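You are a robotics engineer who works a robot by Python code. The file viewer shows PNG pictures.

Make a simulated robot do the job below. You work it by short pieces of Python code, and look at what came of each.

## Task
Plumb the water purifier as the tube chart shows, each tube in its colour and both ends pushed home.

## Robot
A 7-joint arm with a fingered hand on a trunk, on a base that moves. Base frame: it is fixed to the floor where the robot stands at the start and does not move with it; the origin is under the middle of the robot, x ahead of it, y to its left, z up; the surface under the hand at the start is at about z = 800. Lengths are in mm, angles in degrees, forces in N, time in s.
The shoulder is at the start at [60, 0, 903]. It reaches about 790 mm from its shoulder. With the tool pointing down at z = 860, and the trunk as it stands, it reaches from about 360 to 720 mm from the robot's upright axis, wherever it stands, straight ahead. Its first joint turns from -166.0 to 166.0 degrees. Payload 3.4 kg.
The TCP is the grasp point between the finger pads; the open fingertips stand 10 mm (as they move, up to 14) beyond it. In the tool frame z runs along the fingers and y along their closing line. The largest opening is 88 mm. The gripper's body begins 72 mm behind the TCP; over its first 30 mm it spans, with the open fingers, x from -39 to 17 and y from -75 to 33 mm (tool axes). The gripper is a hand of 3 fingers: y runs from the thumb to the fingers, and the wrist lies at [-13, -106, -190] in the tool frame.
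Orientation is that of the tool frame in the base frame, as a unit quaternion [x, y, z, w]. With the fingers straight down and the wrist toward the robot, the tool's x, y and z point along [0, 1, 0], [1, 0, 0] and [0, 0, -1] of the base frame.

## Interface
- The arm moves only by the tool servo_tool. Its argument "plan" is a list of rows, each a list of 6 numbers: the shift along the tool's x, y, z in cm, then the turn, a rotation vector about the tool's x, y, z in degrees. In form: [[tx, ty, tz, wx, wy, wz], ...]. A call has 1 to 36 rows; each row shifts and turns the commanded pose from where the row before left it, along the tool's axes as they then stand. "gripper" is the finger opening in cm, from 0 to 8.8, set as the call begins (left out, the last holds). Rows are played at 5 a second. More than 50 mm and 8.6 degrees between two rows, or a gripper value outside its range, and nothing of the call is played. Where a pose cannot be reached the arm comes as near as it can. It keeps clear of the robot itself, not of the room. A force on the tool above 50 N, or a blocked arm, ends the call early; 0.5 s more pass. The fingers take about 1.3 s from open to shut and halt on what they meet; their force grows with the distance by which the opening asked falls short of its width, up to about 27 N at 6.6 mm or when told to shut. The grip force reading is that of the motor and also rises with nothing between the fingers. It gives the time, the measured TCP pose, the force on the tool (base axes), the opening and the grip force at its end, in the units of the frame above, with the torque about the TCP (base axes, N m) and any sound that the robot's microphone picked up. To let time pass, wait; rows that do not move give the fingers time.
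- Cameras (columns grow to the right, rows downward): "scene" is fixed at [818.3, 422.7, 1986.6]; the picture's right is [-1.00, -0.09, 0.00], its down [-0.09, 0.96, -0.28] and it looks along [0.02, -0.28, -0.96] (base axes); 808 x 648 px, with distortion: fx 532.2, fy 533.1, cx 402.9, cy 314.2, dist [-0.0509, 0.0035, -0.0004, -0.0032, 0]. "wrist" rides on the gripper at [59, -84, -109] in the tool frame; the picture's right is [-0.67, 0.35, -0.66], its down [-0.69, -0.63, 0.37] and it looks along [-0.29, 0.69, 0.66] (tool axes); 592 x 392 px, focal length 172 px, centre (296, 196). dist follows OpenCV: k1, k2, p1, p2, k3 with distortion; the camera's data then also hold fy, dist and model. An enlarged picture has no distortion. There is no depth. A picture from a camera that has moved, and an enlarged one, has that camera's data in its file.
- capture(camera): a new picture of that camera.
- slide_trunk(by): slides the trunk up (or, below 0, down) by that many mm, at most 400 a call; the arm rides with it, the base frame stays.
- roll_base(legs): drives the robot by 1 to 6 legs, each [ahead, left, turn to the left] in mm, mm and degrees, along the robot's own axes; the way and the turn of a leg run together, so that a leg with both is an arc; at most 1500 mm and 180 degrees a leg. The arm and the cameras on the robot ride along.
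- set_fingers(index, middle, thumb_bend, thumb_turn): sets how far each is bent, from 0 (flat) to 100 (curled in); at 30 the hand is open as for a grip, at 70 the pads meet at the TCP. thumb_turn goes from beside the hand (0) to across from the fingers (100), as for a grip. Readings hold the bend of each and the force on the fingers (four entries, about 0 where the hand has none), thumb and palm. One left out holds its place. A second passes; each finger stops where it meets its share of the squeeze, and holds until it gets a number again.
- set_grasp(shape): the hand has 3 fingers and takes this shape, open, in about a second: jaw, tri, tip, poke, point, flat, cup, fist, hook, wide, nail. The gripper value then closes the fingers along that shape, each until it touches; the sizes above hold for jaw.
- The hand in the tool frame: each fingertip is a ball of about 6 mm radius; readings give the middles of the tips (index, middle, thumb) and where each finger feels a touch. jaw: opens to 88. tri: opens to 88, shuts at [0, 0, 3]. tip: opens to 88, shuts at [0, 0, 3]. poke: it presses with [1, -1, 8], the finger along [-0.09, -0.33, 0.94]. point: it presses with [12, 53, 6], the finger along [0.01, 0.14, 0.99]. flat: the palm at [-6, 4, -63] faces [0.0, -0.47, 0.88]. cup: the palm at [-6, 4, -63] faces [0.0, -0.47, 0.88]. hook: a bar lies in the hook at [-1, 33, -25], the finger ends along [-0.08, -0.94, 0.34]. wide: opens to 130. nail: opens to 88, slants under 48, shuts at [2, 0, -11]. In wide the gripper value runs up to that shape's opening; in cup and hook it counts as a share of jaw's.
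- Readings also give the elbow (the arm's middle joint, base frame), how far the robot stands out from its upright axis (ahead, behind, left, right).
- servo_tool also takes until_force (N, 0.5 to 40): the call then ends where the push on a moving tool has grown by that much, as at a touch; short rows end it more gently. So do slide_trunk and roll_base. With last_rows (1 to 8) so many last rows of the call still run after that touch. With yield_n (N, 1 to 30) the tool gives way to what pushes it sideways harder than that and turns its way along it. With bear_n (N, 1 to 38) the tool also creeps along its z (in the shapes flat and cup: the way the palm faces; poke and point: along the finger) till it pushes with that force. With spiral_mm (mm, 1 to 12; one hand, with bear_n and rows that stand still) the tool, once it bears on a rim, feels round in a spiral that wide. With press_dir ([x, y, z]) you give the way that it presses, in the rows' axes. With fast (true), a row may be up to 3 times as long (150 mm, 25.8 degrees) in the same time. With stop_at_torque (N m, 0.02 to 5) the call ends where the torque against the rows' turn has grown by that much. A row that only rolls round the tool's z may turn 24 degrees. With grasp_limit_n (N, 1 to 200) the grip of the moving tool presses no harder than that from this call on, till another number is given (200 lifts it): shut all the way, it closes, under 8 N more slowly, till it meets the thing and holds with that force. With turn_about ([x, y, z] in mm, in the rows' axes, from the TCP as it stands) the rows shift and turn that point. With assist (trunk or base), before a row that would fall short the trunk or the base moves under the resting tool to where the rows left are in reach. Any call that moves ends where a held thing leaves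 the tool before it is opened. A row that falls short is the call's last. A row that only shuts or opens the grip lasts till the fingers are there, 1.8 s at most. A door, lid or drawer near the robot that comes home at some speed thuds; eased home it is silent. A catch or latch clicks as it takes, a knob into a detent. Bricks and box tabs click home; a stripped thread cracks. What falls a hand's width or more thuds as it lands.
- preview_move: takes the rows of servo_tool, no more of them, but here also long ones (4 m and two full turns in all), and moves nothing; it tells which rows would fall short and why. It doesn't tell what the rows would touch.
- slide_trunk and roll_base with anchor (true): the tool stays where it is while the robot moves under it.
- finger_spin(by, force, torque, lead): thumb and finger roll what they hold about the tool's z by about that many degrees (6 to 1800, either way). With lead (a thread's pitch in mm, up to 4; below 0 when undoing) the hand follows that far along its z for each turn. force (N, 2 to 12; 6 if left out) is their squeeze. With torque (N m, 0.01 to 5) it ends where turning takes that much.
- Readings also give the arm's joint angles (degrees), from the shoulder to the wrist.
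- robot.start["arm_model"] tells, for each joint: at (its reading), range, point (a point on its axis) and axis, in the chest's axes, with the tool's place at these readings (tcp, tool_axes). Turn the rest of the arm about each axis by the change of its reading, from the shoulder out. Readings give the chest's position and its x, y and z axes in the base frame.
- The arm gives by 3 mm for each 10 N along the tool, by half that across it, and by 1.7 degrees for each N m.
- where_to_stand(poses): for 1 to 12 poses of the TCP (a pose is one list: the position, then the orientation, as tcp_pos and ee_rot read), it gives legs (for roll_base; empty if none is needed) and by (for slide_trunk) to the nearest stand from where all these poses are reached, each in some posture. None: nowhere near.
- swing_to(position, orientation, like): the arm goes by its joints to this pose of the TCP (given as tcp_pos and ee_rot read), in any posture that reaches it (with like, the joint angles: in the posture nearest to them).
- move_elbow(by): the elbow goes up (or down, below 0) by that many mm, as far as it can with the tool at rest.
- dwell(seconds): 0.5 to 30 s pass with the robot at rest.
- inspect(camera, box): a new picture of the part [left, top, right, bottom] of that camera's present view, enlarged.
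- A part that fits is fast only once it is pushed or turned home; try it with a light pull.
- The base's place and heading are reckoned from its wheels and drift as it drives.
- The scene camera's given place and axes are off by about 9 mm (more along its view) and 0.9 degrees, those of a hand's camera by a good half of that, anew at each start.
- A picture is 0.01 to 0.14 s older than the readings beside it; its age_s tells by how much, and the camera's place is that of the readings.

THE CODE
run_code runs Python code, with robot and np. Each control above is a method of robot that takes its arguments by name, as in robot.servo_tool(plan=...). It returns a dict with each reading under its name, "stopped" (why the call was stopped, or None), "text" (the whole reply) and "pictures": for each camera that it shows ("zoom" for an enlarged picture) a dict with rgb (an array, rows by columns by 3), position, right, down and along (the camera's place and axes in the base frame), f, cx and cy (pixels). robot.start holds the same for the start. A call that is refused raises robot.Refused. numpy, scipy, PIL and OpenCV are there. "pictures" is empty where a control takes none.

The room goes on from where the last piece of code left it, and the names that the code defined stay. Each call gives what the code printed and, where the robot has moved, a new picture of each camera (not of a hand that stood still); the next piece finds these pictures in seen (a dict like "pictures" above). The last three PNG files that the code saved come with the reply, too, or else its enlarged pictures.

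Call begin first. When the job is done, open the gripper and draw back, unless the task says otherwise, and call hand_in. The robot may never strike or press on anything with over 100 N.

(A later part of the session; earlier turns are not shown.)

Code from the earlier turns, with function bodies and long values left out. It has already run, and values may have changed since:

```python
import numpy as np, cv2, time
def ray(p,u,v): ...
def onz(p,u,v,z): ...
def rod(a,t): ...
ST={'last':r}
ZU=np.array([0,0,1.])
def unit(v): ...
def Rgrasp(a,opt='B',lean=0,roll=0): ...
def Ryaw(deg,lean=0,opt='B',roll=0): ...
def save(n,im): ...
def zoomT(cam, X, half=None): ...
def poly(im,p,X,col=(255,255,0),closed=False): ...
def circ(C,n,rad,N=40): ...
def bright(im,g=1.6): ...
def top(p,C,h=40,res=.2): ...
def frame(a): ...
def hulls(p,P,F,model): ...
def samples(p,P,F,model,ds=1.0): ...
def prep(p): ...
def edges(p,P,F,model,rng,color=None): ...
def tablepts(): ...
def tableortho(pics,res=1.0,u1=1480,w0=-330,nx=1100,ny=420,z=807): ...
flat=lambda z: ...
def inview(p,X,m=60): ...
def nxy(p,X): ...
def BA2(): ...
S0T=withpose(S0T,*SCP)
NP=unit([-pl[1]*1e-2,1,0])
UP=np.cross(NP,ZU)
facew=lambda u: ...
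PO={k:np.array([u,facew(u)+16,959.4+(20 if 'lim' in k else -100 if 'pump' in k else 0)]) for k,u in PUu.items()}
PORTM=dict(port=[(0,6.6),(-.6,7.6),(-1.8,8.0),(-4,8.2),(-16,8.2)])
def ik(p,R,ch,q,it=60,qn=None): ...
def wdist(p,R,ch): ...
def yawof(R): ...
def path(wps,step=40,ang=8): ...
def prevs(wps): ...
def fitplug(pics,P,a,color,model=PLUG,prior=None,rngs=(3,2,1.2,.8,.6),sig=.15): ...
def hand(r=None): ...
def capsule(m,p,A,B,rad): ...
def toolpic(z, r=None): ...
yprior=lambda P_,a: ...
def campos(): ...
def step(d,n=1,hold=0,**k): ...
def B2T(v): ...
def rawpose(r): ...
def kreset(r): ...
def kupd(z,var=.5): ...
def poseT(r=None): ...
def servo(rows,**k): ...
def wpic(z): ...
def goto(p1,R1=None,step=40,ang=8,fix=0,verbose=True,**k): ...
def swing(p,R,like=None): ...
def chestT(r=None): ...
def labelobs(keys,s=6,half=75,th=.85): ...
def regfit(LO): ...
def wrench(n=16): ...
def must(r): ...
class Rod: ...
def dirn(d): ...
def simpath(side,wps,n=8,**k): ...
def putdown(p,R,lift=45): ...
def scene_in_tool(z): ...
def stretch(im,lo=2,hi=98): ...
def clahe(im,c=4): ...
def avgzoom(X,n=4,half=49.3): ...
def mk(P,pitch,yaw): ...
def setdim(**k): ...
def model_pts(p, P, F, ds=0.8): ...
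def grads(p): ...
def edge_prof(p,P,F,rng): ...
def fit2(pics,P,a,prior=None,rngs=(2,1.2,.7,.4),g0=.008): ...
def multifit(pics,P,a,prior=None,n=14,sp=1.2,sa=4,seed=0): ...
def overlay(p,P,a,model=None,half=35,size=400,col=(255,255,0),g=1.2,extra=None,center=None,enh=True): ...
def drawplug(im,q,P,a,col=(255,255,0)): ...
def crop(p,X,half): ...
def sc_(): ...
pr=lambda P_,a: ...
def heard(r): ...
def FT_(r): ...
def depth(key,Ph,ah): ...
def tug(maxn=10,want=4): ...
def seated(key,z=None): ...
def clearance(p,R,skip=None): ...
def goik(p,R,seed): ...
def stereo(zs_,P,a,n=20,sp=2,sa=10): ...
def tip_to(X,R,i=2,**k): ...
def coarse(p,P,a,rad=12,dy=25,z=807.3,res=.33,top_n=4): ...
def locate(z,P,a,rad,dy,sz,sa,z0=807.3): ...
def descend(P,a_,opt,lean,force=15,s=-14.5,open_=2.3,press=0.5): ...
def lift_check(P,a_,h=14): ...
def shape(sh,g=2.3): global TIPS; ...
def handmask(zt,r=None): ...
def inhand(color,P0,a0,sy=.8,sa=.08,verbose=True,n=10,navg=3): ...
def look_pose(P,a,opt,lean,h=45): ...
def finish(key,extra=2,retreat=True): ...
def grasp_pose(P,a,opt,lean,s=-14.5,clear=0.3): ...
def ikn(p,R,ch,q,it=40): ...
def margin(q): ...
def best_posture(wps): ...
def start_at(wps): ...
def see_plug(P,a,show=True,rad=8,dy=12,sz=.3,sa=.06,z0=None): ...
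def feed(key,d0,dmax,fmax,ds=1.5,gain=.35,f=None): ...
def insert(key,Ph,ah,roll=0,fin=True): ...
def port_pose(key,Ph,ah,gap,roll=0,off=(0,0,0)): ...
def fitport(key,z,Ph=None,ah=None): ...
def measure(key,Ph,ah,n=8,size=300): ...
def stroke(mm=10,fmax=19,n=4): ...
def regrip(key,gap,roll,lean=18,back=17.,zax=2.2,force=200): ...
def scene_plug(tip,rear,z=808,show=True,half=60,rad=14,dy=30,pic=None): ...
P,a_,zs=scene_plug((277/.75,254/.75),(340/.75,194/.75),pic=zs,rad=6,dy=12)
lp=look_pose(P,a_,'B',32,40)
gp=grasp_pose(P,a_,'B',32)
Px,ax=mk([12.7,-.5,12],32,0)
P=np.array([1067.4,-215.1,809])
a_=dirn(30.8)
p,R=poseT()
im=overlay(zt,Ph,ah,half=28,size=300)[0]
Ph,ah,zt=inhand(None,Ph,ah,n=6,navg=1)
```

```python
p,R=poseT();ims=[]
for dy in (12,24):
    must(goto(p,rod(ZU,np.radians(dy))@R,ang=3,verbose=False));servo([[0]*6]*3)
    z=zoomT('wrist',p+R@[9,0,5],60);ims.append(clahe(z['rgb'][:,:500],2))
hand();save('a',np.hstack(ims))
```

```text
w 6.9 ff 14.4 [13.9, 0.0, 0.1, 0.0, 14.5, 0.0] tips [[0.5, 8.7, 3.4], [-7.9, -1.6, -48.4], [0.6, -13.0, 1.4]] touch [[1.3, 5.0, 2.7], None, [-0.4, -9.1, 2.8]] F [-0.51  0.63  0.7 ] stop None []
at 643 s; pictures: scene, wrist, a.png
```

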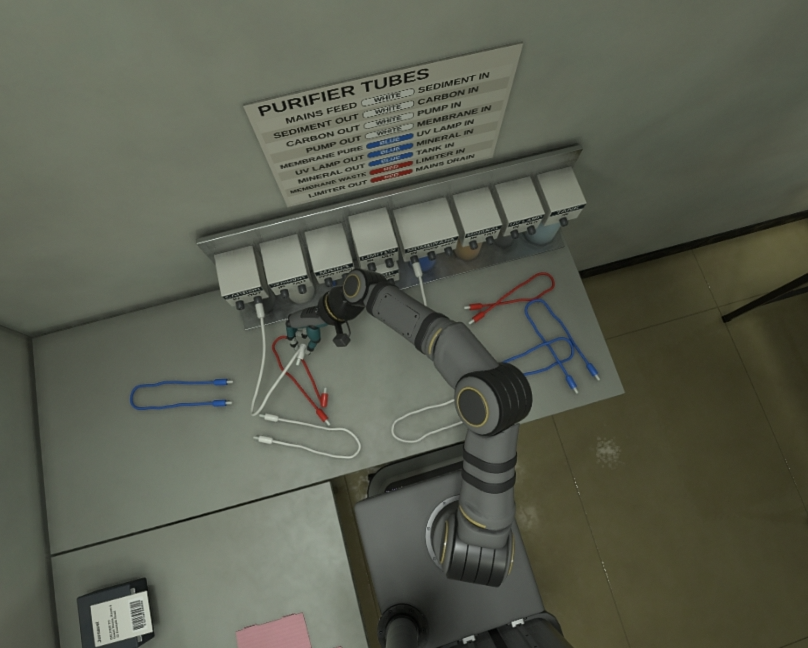

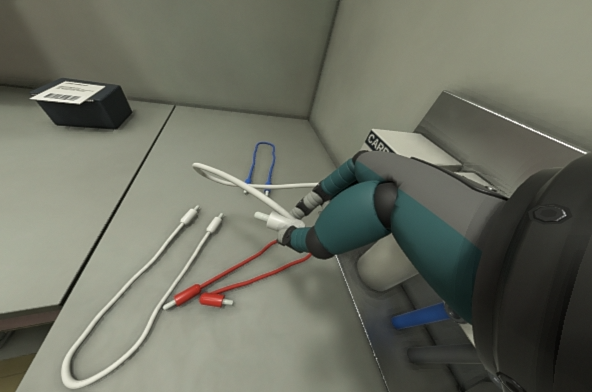

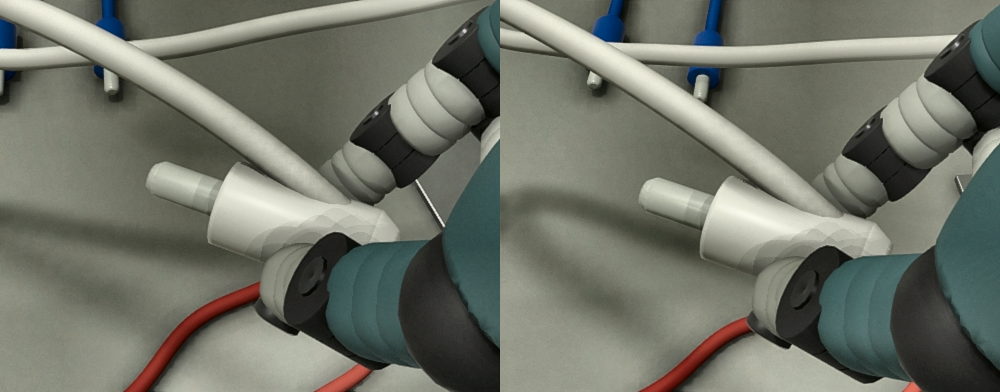

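```python
R=Ryaw(36,33);pd=np.array([1020,-185,808.3])-R@Ph
must(goto([1030,-185,900],Ryaw(42,33),step=10,ang=3,verbose=False));must(goto(pd+[0,0,10],R,step=10,ang=3,verbose=False))
goto(pd+[0,0,-1],R,step=1.5,until_force=2.2,verbose=False);servo([[0]*6]*2,gripper=2.4)
goto(pd+[-8,-5,30],R,step=8,verbose=False);must(goto([985,-190,880],Ryaw(25,25),verbose=False,fix=1))
zs=zoomT('scene',[1060,-160,830],68);zw=zoomT('wrist',[1060,-160,830],90)
save('a',bright(zs['rgb'],1.3));save('b',bright(zw['rgb'],1.3))
```

```text
at 656 s; pictures: scene, wrist, a.png, b.png
```

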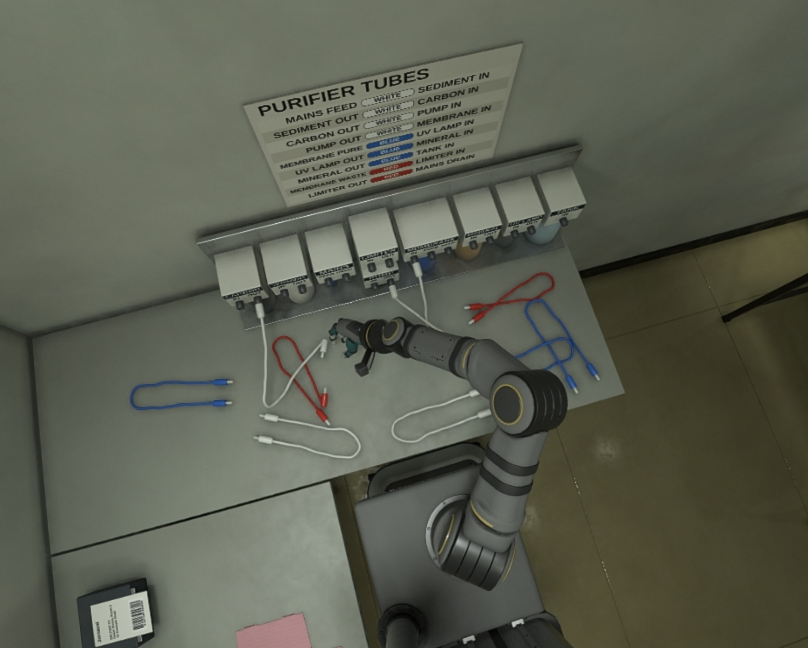

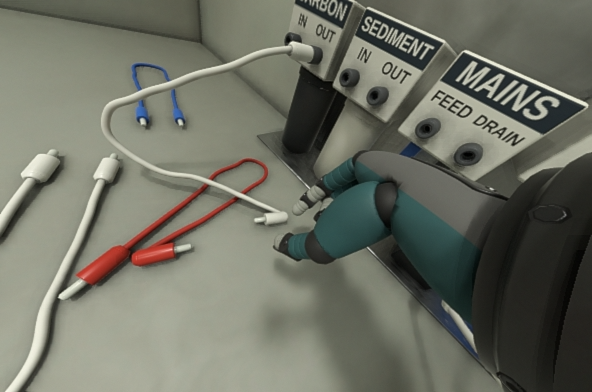

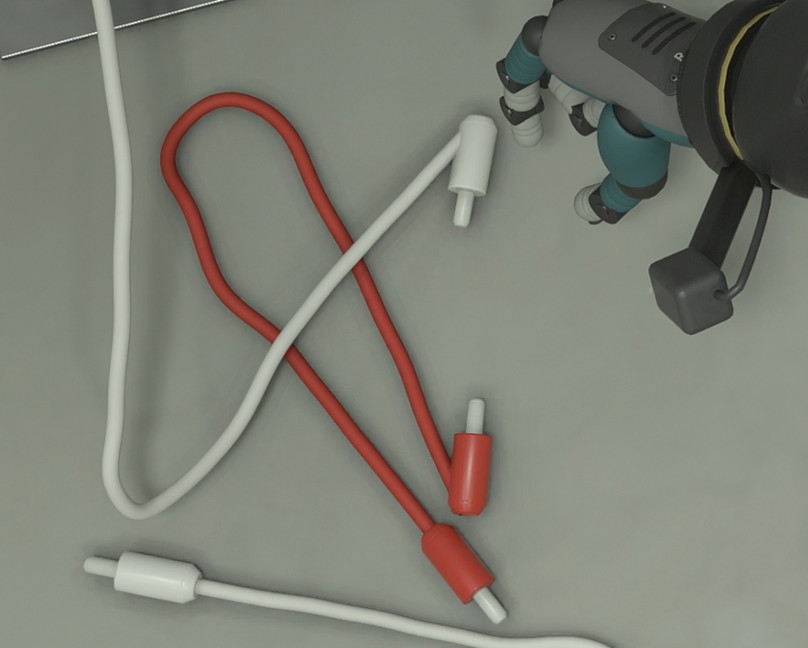

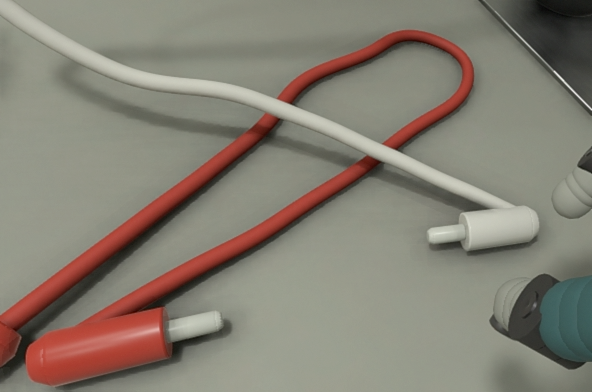

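```python
P,a_,_=scene_plug((461,226),(479,118),pic=zs,rad=6,dy=12,show=False)
H=P-a_*31;y0=np.degrees(np.arctan2(a_[1],a_[0]));print('hinge',H)
def stem_pose(H,yaw,opt,lean=0,s=38):return grasp_pose(H+dirn(yaw)*31,dirn(yaw),opt,lean,s=s-31)
seq=[stem_pose(H,y,'A') for y in np.linspace(y0,268,9)];print([clearance(*w_)[0] for w_ in seq])
lp=look_pose(P,a_,'A',0,40)
must(goto([1000,-150,980],Ryaw(-20,10),verbose=False))
if start_at([(lp[0]+[0,30,90],lp[1]),lp]+seq):
    must(goto(*lp,fix=1));P,a_,z=see_plug(P,a_)
```

```text
scene plug [1032.96 -216.44  807.99] yaw 81 score 0.21
hinge [1027.88 -247.02  807.58]
[(6.2, 'carbon_out', 17), (10.3, 'table', 6), (10.3, 'table', 6), (10.3, 'table', 6), (10.3, 'table', 6), (10.3, 'table', 6), (10.3, 'table', 6), (-0.1, 'drain', 14), (-30.5, 'drain', 15)]
posture [-46.  52. -17.  68. -14.  88. 136.] margin 27 err 0.0 end [ -18.   80.  -26.   44. -109.  -67.   70.]
swing [1037.49 -165.57  941.84] None [-47.0, 52.5, -18.9, 68.3, -12.5, 86.9, 135.1] elb [1006.   85. 1248.]
every row is in reach
goto [1035.88 -196.27  850.6 ] err [-0.5  -0.19  0.1 ] 0.4 deg stop None F [1.41 3.1  1.8 ] q [-42.5, 70.0, -17.8, 53.8, -10.5, 83.4, 135.7] elb [1009.   50. 1172.]
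plug [1036.08 -225.72  808.24] yaw 76.8 pitch -5.3 score 0.43/141 moved [ 3.12 -9.27  0.25]
at 668 s; pictures: scene, wrist, look.png
```

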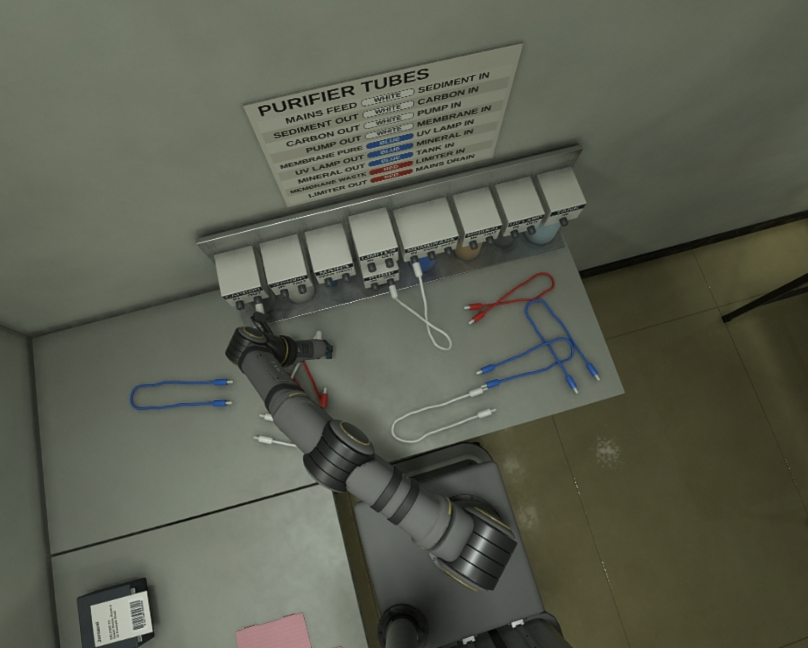

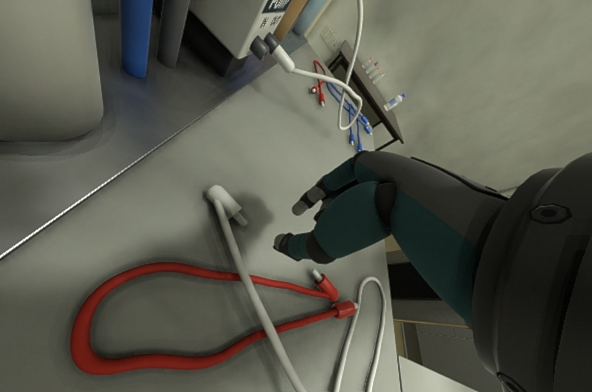

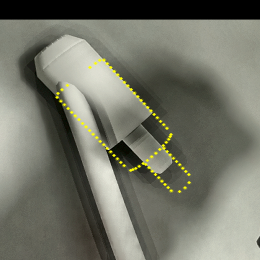

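```python
p,R=poseT();r=goto(p+[0,45,70],R,step=10);print(FT_(servo([[0]*6]*3)))
must(goto([960,-120,950],Ryaw(-40,10),verbose=False));must(goto([965,-200,880],Ryaw(20,20),verbose=False,fix=1));print(FT_(servo([[0]*6]*3)))
zs=zoomT('scene',[1040,-230,830],68);zw=zoomT('wrist',[1030,-240,815],60)
save('a',np.hstack([bright(zs['rgb'][100:492,150:650],1.3),bright(zw['rgb'],1.3)]))
```

```text
goto [1036.02 -153.64  921.6 ] err [-0.26 -2.51  0.91] 1.0 deg stop None F [ 0.63 -0.03  0.7 ] q [-46.6, 52.5, -17.0, 71.0, -13.0, 85.0, 136.9] elb [1004.   85. 1245.]
[0.13 0.07 0.13]
[-0.06 -0.14  0.3 ]
at 677 s; pictures: scene, wrist, a.png
```

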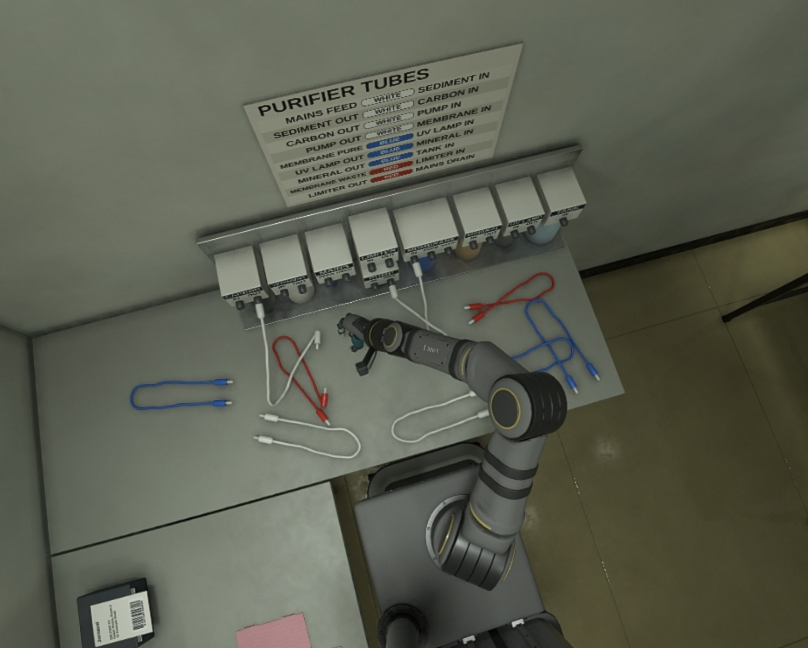

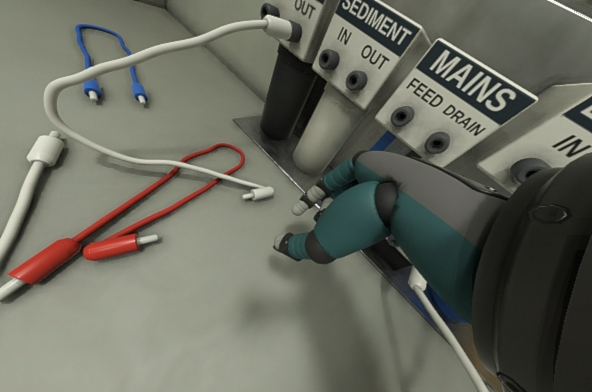

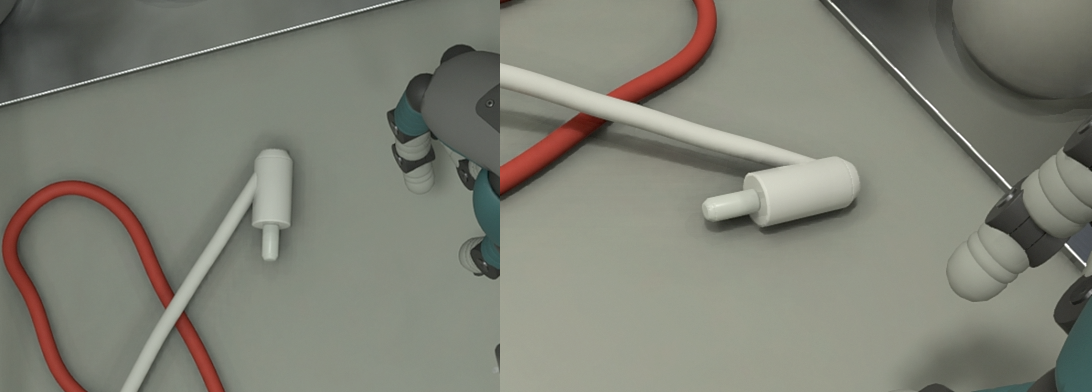

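```python
def online(pa,uv,pb,uv1,uv2):
    o,d=ray(pa,*uv);o2,d1=ray(pb,*uv1);_,d2=ray(pb,*uv2);n=np.cross(d1,d2);return o+d*((o2-o)@n)/(d@n)
Q=[online(zs,(x+150,y+100),zw,(290,156),(60,92)) for x,y in ((243,192),(213,247),(186,295),(165,332))];print(Q)
P,a_=stereo([zs,zw],onz(zs,421,325,808),dirn(72),sp=2.5,sa=6);H=P-31*a_;print('hinge',H,[np.linalg.norm(q-H) for q in Q])
t_=unit(Q[3]-Q[0]);G=Q[0]+t_*(62-np.linalg.norm(Q[0]-H));print('G',G,t_)
R=Rgrasp(unit([t_[0],t_[1],0]),'B',12);pg=G-R@[0,0,1.5];print(clearance(pg,R))
must(goto(pg+[-10,0,45],R,verbose=False,gripper=1.9));must(goto(pg+[0,0,15],R,verbose=False,step=10));must(goto(pg,R,step=3,until_force=2.5))
z=zoomT('wrist',G,55);im0=bright(z['rgb'][:,:480],1.3)
r=servo([[0]*6]*3,gripper=0,grasp_limit_n=6);hand()
must(goto(pg+[0,5,42],R,step=6,verbose=False));servo([[0]*6]*5);hand()
zs=zoomT('scene',[1040,-230,830],68);zw=zoomT('wrist',G+[-15,-15,20],70)
save('a',np.hstack([im0,bright(zs['rgb'][100:492,150:600],1.3),bright(zw['rgb'][:,:480],1.3)]))
```

```text
[array([1043.41, -248.42,  812.65]), array([1059.3 , -228.86,  817.43]), array([1073.29, -212.27,  821.09]), array([1084.01, -199.71,  823.77])]
stereo [1036.34 -232.65  810.54] yaw 73.7 pitch -0.9 score 0.67
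hinge [1027.65 -262.4   811.03] [np.float64(21.12956893320604), np.float64(46.558875227128915), np.float64(68.53044127333915), np.float64(85.25967824688081)]
G [1069.18 -217.5   819.71] [0.63 0.76 0.17]
[(19.1, 'table', 1), (21.0, 'table', 6), (22.0, 'table', 0)]
goto [1068.96 -217.63  820.79] err [-0.02  0.1  -0.39] 0.4 deg stop None F [ 0.82 -0.1   1.1 ] q [3.8, 58.3, 23.3, 88.0, -138.9, -19.8, 102.4] elb [ 843.    8. 1222.]
w 0.0 ff 6.0 [0.0, 0.0, 0.1, 0.0, 0.0, 0.1] tips [[1.1, 6.4, 3.7], [-7.1, -2.6, -42.9], [-0.1, -6.6, 3.7]] touch None F [-0.55 -0.32  0.6 ] stop None []
w 0.0 ff 5.9 [0.0, 0.1, 0.1, 0.1, 0.0, 0.1] tips [[1.1, 6.4, 3.7], [-6.9, -2.2, -48.4], [-0.1, -6.6, 3.7]] touch None F [ 0.33  0.3  -1.  ] stop None []
at 686 s; pictures: scene, wrist, a.png
```

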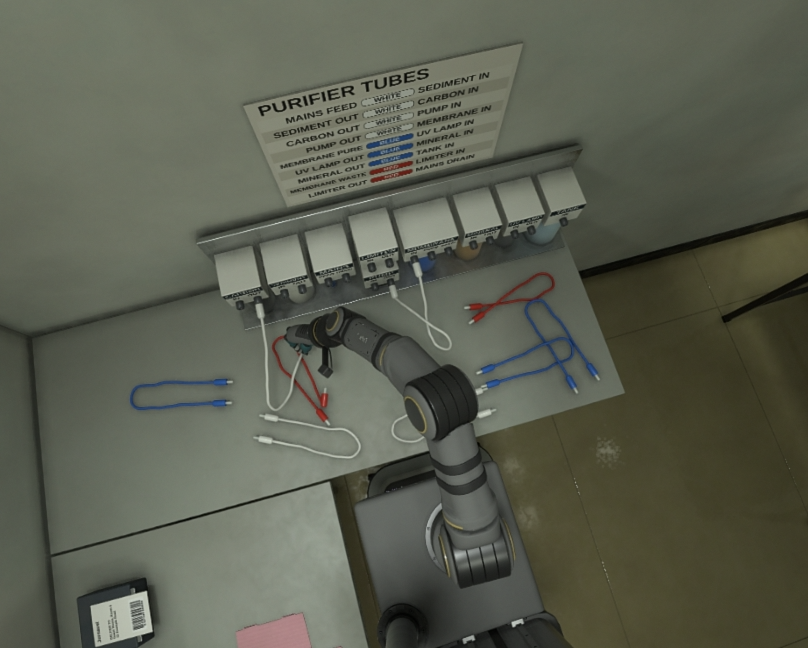

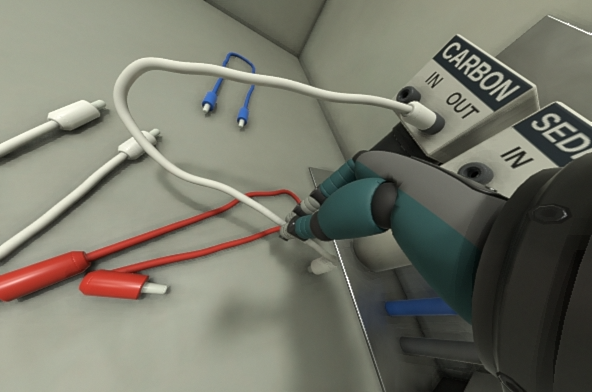

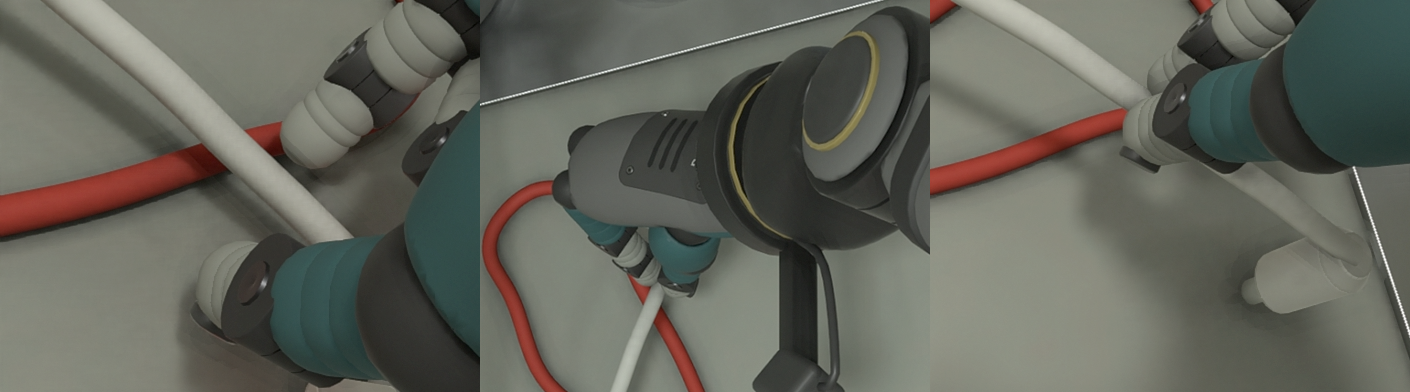

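```python
p,R=poseT();must(goto(p+[0,0,32],R,step=6,verbose=False));must(goto(p+[20,-14,32],R,step=5,verbose=False));ST['last']=robot.dwell(seconds=1.5)
zw=zoomT('wrist',[1050,-270,840],70);ims=[bright(zw['rgb'][:,60:540],1.3)]
must(goto(p+[20,-14,12],R,step=4,verbose=False));zw=zoomT('wrist',[1050,-270,830],70);ims.append(bright(zw['rgb'][:,60:540],1.3))
save('a',np.hstack(ims))
```

```text
at 692 s; pictures: scene, wrist, a.png
```

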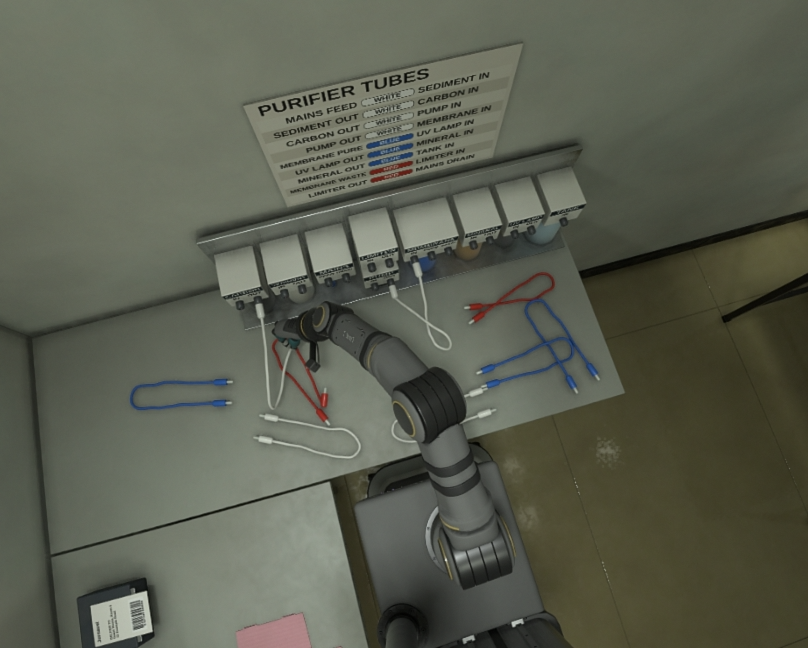

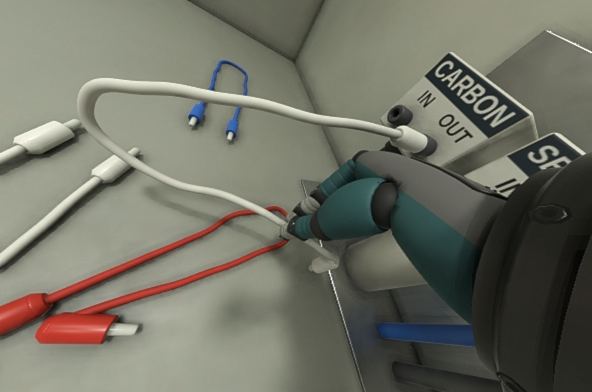

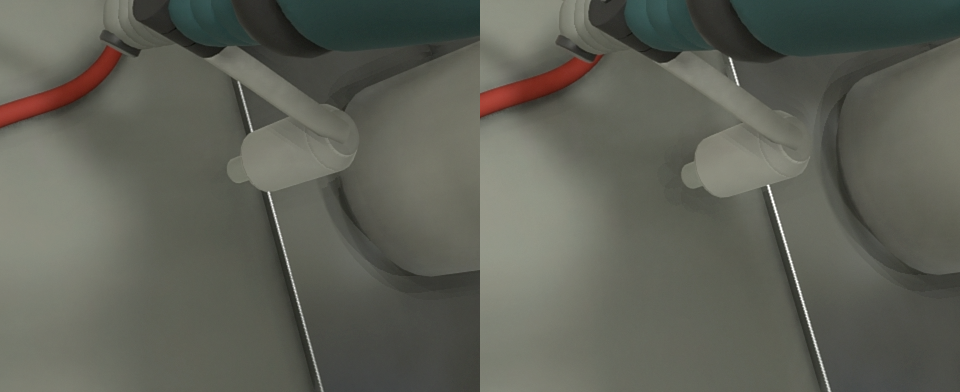

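```python
p1,R=poseT();wps=[(p1+[0,0,-7],R)]
for th in (15,30,45,60,72,82):
    t=np.radians(th);wps.append((p1+dirn(140)*54*np.sin(t)+ZU*(-7-45*(1-np.cos(t))/.86),R))
r=must(servo(path(wps,step=4),until_force=3));print(poseT()[0],r['stopped'])
zw=zoomT('wrist',[1040,-260,810],70);ims=[bright(zw['rgb'][:,60:540],1.3)]
servo([[0]*6]*3,gripper=2.4);p,R=poseT();must(goto(p+[0,0,35],R,step=6,verbose=False))
must(goto([985,-200,880],Ryaw(0,22),verbose=False,fix=1))
zs=zoomT('scene',[1040,-230,830],68);zw=zoomT('wrist',[1030,-250,810],60)
save('a',np.hstack(ims+[bright(zs['rgb'][100:492,150:600],1.3),bright(zw['rgb'][:,60:540],1.3)]))
```

```text
[1047.98 -190.78  823.98] None
at 704 s; pictures: scene, wrist, a.png
```

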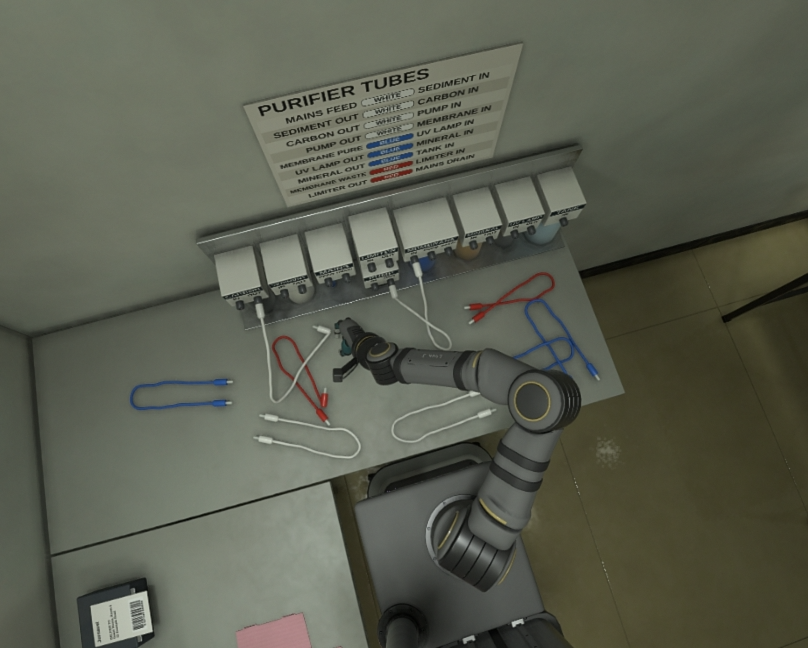

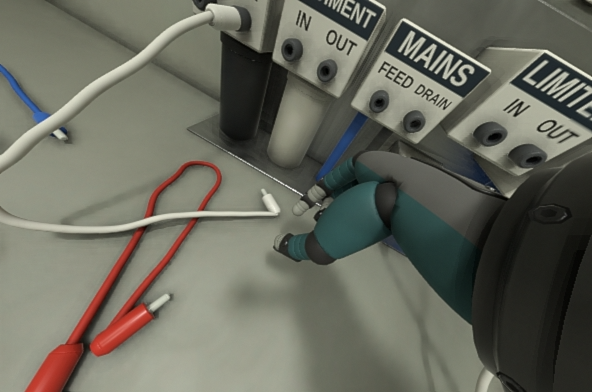

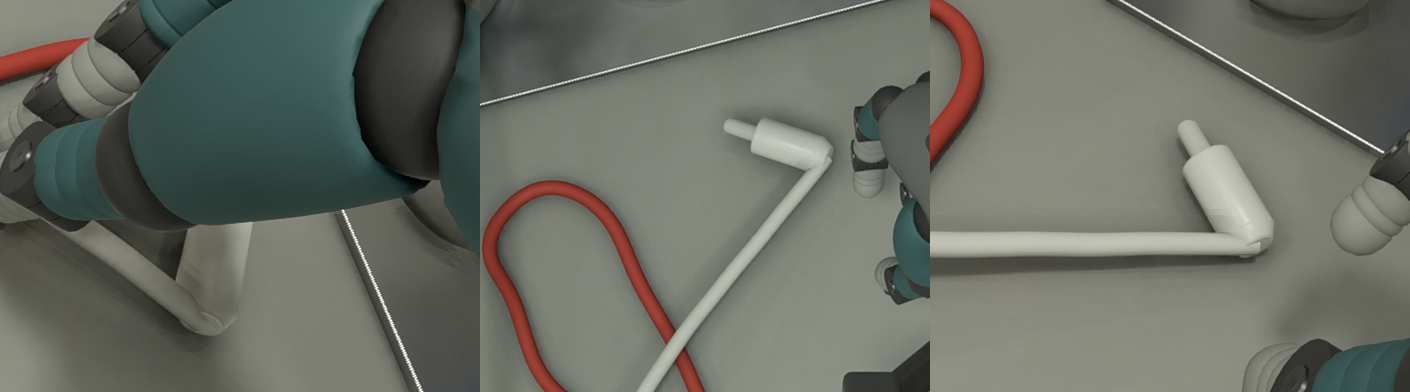

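```python
P,a_,_=scene_plug((725-480+150,125+100),(830-480+150,158+100),pic=zs,rad=6,dy=12,show=False)
lp=look_pose(P,a_,'B',32,40);gp=grasp_pose(P,a_,'B',32);print(clearance(*lp),clearance(*gp),gp[0]+gp[1]@[62,-91,-116])
must(goto(*lp,fix=1,verbose=False));P,a_,z=see_plug(P,a_)
print(prevs([gp,([980,-230,870],Ryaw(-60,32)),port_pose('pump_in',Px,ax,40),port_pose('pump_in',Px,ax,-20)]))
if ST['score']>.6:
    descend(P,a_,'B',32,force=14,s=-14,open_=2.1)
    Ph,ah=lift_check(P,unit([a_[0],a_[1],0]));hand()
```

```text
scene plug [1025.01 -268.59  807.93] yaw -36 score 0.65
[(44.1, 'table', 1), (48.6, 'table', 6), (51.5, 'table', 0)] [(4.1, 'table', 1), (8.6, 'table', 6), (11.5, 'table', 0)] [1058.16 -179.37  940.62]
plug [1026.08 -268.5   808.34] yaw -35.3 pitch -0.5 score 0.80/139 moved [1.07 0.09 0.41]
every row is in reach
down at [0.04 0.17 0.2 ] [0.1, 0.1, 0.0, 0.1, 1.8, 0.0] [None, None, [-4.2, -19.3, 9.4]]
w 6.8 ff 6.0 [7.2, 0.0, 0.1, 0.0, 8.2, 0.1] tips [[1.3, 10.8, 4.2], [-7.3, -2.7, -45.0], [1.6, -11.4, 2.4]] touch [[1.6, 7.9, 2.8], None, [0.8, -7.7, 3.0]] F [ 0.82 -0.1   0.  ] stop None []
inhand P [12.12 -1.21  7.76] pitch 27.0 yaw -6.0 tip [24.32 -2.64 14.04] y0 -0.3 score 0.89/95
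w 6.8 ff 6.5 [7.0, 0.0, 0.1, 0.0, 6.9, 0.0] tips [[1.3, 10.8, 4.2], [-6.6, -2.4, -48.6], [1.6, -11.4, 2.4]] touch [[0.5, 8.3, 2.7], None, [1.3, -6.9, 1.6]] F [-0.69  0.16 -0.5 ] stop None []
at 714 s; pictures: scene, wrist, look.png, ih.png
```

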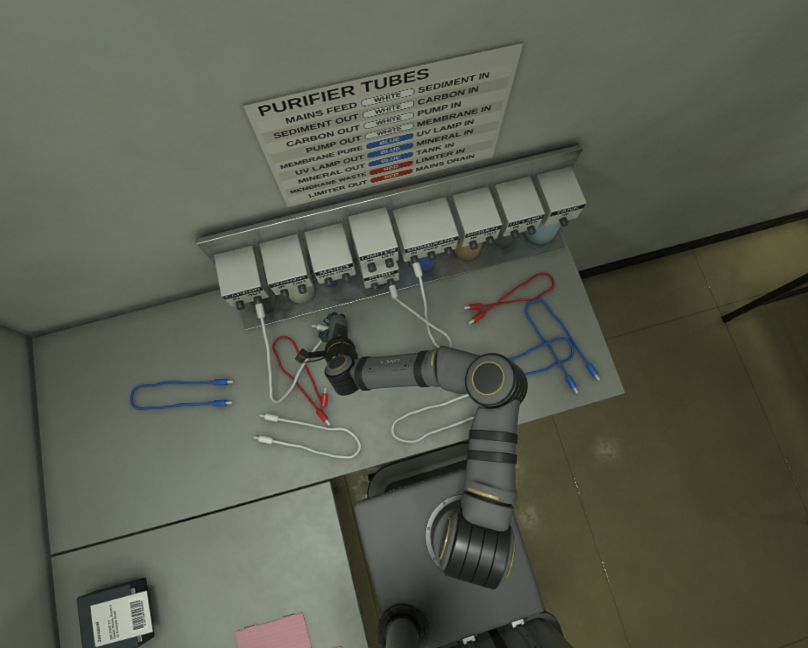

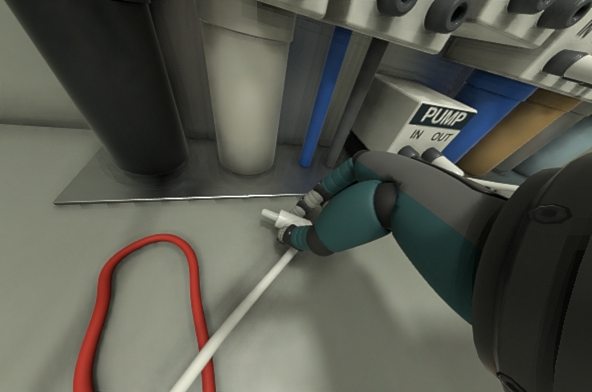

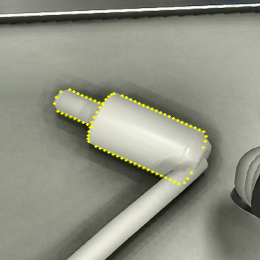

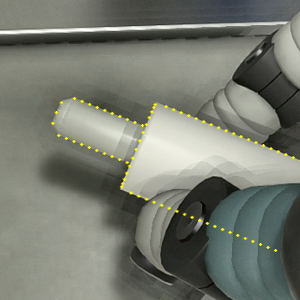

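```python
for w_ in (([975,-235,855],Ryaw(-70,32)),([900,-215,865],Ryaw(-88,32))):
    must(goto(*w_,step=8,ang=3,verbose=False));Ph,ah,zt=inhand(None,Ph,ah,n=6,navg=1)
hand();print(clearance(*port_pose('pump_in',Ph,ah,-19),'pump_in'))
if ah[2]>.3:
    must(goto(*port_pose('pump_in',Ph,ah,30),step=8,ang=3,fix=1))
    Ph,ah,ims=measure('pump_in',Ph,ah);save('a',np.hstack(ims));print(clearance(*port_pose('pump_in',Ph,ah,-19),'pump_in'))
```

```text
inhand P [11.91 -0.79  7.94] pitch 27.7 yaw -5.1 tip [24.07 -2.02 14.36] y0 -0.2 score 0.77/97
inhand P [11.63  0.07  9.  ] pitch 26.9 yaw -5.1 tip [23.88 -1.15 15.24] y0 -0.2 score 0.83/97
w 6.7 ff 5.8 [6.8, 0.0, 0.0, 0.2, 6.8, 0.0] tips [[1.3, 10.8, 4.2], [-6.6, -2.4, -48.6], [-0.4, -11.3, 3.7]] touch [[1.0, 8.0, 3.2], None, [1.5, -7.1, 2.2]] F [ 0.9  -0.45  0.4 ] stop None []
[(-5.4, 'block910', 17), (8.5, 'pump_out', 1), (9.6, 'pump_out', 0)]
goto [ 875.27 -244.81  862.03] err [ 0.21  0.14 -0.1 ] 0.2 deg stop None F [-0.64  0.57  0.2 ] q [32.7, 86.4, 77.1, 96.9, -122.5, 105.2, 168.3] elb [ 735.    7. 1096.]
inhand P [12.05 -1.08  7.36] pitch 28.1 yaw -3.8 tip [24.18 -1.98 13.87] y0 -0.2 score 0.80/97
port [ 0.14 -1.31  0.45] (40, 62) | tip-port u 0.9 gap 31.5 z 1.0 axis off u -1.1 z -1.1 deg
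[(-2.1, 'block910', 17), (6.5, 'pump_out', 1), (7.5, 'pump_out', 3)]
at 721 s; pictures: scene, wrist, a.png
```

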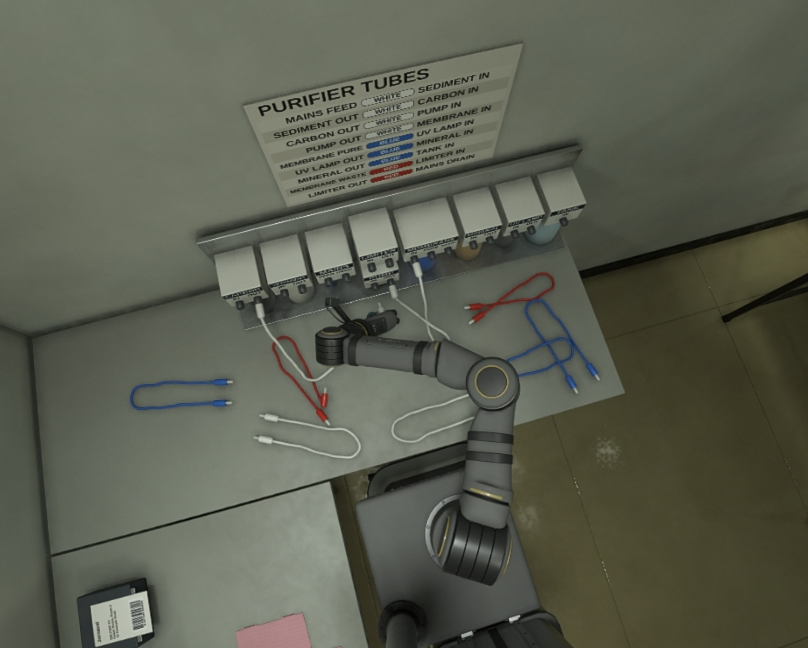

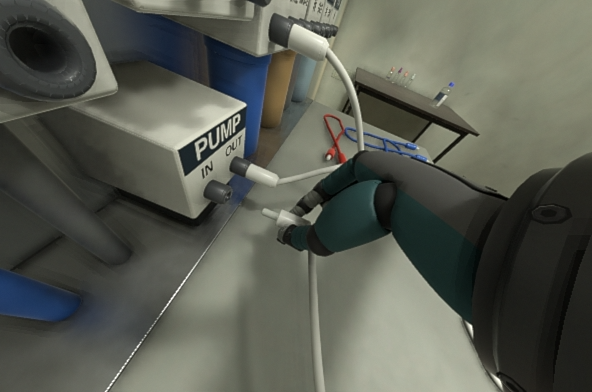

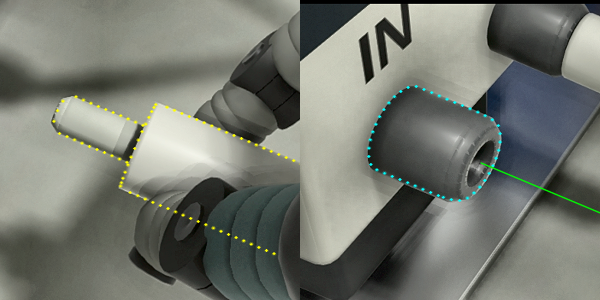

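```python
r=robot.move_elbow(by=120);kreset(r);print(r['stopped'],r['joint angles'],B2T(r['elbow']));hand()
def start_in(key,Ph,ah,roll=0,dmax=8.0):
    must(goto(*port_pose(key,Ph,ah,4.5,roll),step=5,ang=3,fix=1,verbose=False))
    Ph,ah,ims=measure(key,Ph,ah);ST['Ph']=(Ph,ah);ST['ims']=ims
    if ST['score']<.62:save('a',np.hstack(ims));return None
    must(goto(*port_pose(key,Ph,ah,2,roll),step=2,ang=2,verbose=False))
    d,snap,f=feed(key,-2,dmax,7.5,ds=2.0)
    p,R=poseT();z=avgzoom(PO[key]+NP*8,1)[0];ims.append(overlay(z,p+R@Ph,R@ah,half=27,size=300,center=PO[key]+NP*7)[0]);save('a',np.hstack(ims));return d,f
print(start_in('pump_in',Ph,ah,dmax=9),clearance(*poseT(),'pump_in'));hand()
```

```text
None [30.1, 77.4, 70.0, 97.0, -113.3, 98.3, 172.1] [ 744.41    8.27 1129.6 ]
w 6.7 ff 6.3 [6.6, 0.1, 0.0, 0.1, 6.8, 0.1] tips [[1.3, 10.8, 4.2], [-6.6, -2.4, -48.6], [-0.4, -11.3, 3.7]] touch [[1.4, 8.6, 3.2], None, [0.8, -6.6, 1.3]] F [ 0.12 -0.8  -1.2 ] stop None []
inhand P [12.54 -1.81  6.53] pitch 27.0 yaw -4.4 tip [24.8  -2.87 12.79] y0 -0.2 score 0.84/96
port [ 0.61 -1.09 -0.18] (41, 45) | tip-port u 0.3 gap 4.1 z 2.5 axis off u 0.9 z 1.4 deg
0.0:-0(0,0) 2.0:3(0,-0) 4.0:1(2,-0) 6.0:3(1,-1) 8.0:5(1,-1) 10.0:5(1,-1) lat [ 0.86 -0.44]
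(10.0, array([ 1.03,  4.71, -1.19])) [(4.5, 'block910', 17), (7.3, 'pump_out', 1), (7.9, 'pump_out', 0)]
w 5.9 ff 14.1 [11.3, 0.0, 0.0, 0.0, 14.6, 0.0] tips [[1.1, 8.6, 3.3], [-7.0, -2.6, -49.7], [-0.1, -9.3, 1.7]] touch [[0.5, 7.0, 2.2], None, [0.9, -5.8, 1.4]] F [ 1.81  5.52 -0.4 ] stop None []
at 732 s; pictures: scene, wrist, a.png
```

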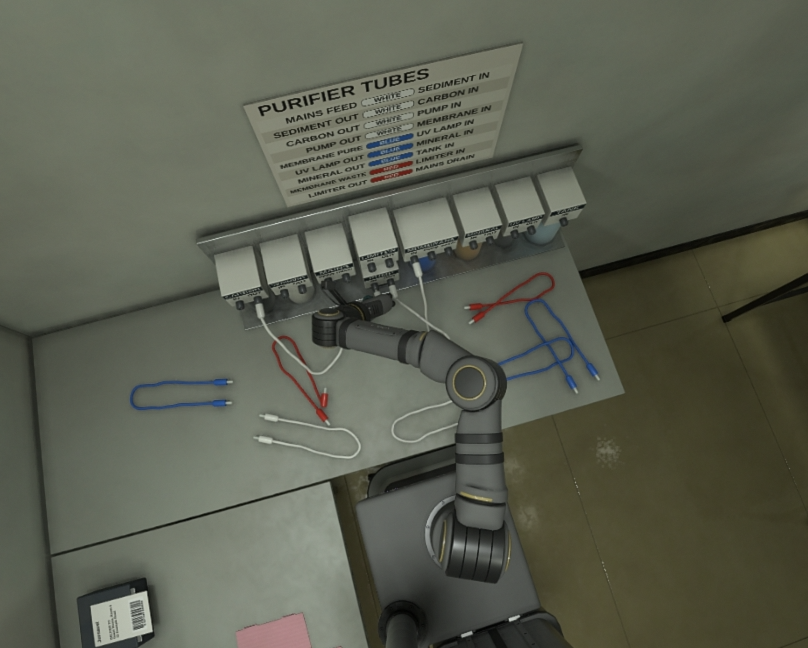

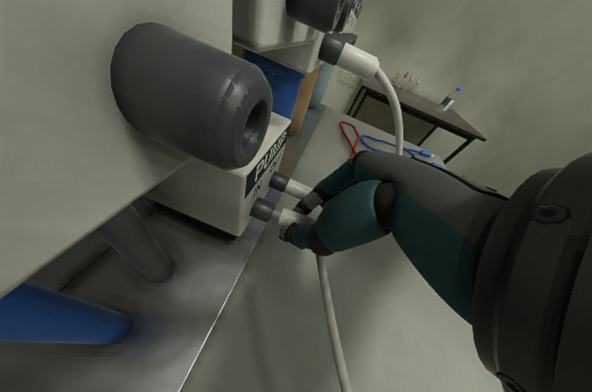

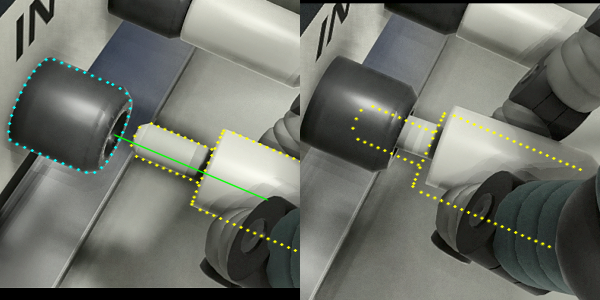

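```python
Pd,ad=mk([18*np.cos(np.radians(35)),-.3,3+18*np.sin(np.radians(35))],35,0)
t=prevs([port_pose('pump_in',Pd,ad,-8),port_pose('pump_in',Pd,ad,-22)]);print(t,clearance(*port_pose('pump_in',Pd,ad,-21),'pump_in'))
if t.startswith('every'):
    im=regrip('pump_in',6,0,lean=35,back=18,zax=3,force=22)
    snap=stroke(12.5)
    z=avgzoom(PO['pump_in']+NP*8,1)[0];save('a',np.hstack([im,overlay(z,PO['pump_in'],NP,PORTM,half=27,size=300,center=PO['pump_in']+NP*7,col=(0,255,255))[0]]));hand()
```

```text
every row is in reach [(5.3, 'pump_out', 3), (6.0, 'pump_out', 1), (8.5, 'pump_out', 0)]
w 8.8 ff 21.6 [21.6, 0.0, 0.0, 0.0, 21.0, 0.0] tips [[1.0, 8.8, 2.7], [-6.1, -3.4, -44.2], [0.1, -11.6, 2.6]] touch [[0.9, 6.9, 2.4], None, [1.1, -8.0, 1.6]] F [-0.76 -0.03 -0.3 ] stop None []
stroke [-2.72 15.49 -0.3 ] [-2.4  15.24  0.21] [] False
w 8.7 ff 22.1 [21.9, 0.0, 0.1, 0.0, 19.3, 0.1] tips [[0.5, 9.8, 3.3], [-7.5, -2.1, -49.5], [-2.0, -9.5, 0.5]] touch [[1.2, 7.4, 3.3], None, [-2.4, -7.1, 1.8]] F [-1.95 16.08 -1.5 ] stop None []
at 740 s; pictures: scene, wrist, a.png
```

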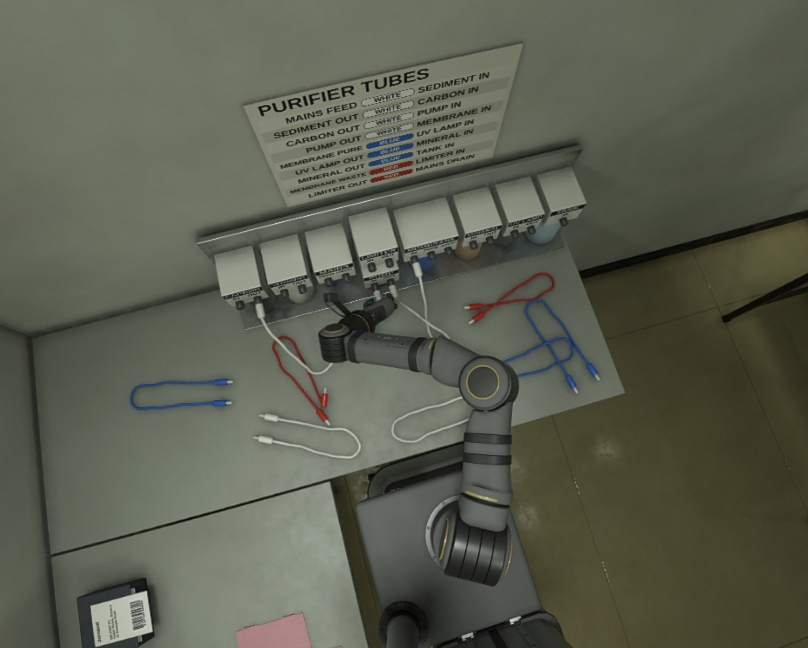

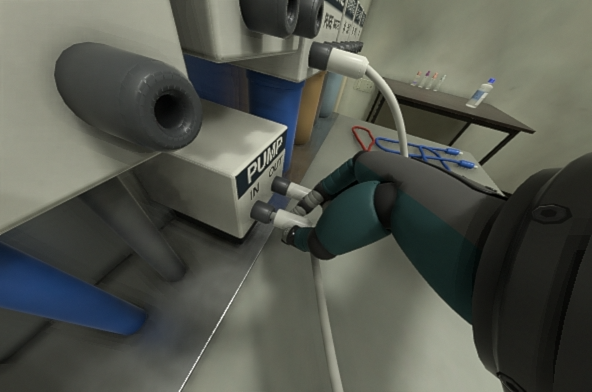

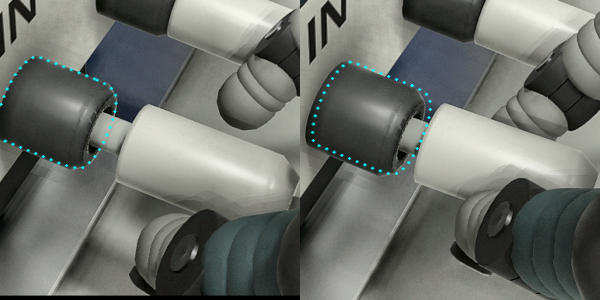

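```python
def nudge_home(n=6,fmax=21):
    f=FT_(ST['last'])
    for i in range(n):
        c=f[[0,2]]*.4;c*=min(1,1.1/max(np.linalg.norm(c),1e-6))
        r=step(-NP*(1.3 if f[1]<fmax-3 else 0)+UP*c[0]+ZU*c[1],1,2);f=FT_(r);print('  ',f,heard(r),end='')
        if any('snap' in x for x in heard(r)):print();return True
        if f[1]>fmax+3:break
    print();return False
snap=nudge_home()
z=avgzoom(PO['pump_in']+NP*8,1)[0];save('a',overlay(z,PO['pump_in'],NP,PORTM,half=27,size=300,center=PO['pump_in']+NP*7,col=(0,255,255))[0])
if snap and finish('pump_in',extra=1):
    must(goto([900,-100,1050],Ryaw(-50,20)))
```

```text
[-1.18 12.55 -0.18] ['heard: snap']
press/pull [13.7, '|', 5.4, 2.3, 2.8, -1.0, -4.1, '|', -0.3] FAST []
goto [ 902.02 -100.8  1050.59] err [ 2.02 -0.8   0.59] 0.5 deg stop None F [-0.09 -0.5   0.1 ] q [68.0, 67.2, 114.0, 140.5, -98.1, 95.8, 132.9] elb [ 640.  129. 1224.]
at 756 s; pictures: scene, wrist, a.png
```

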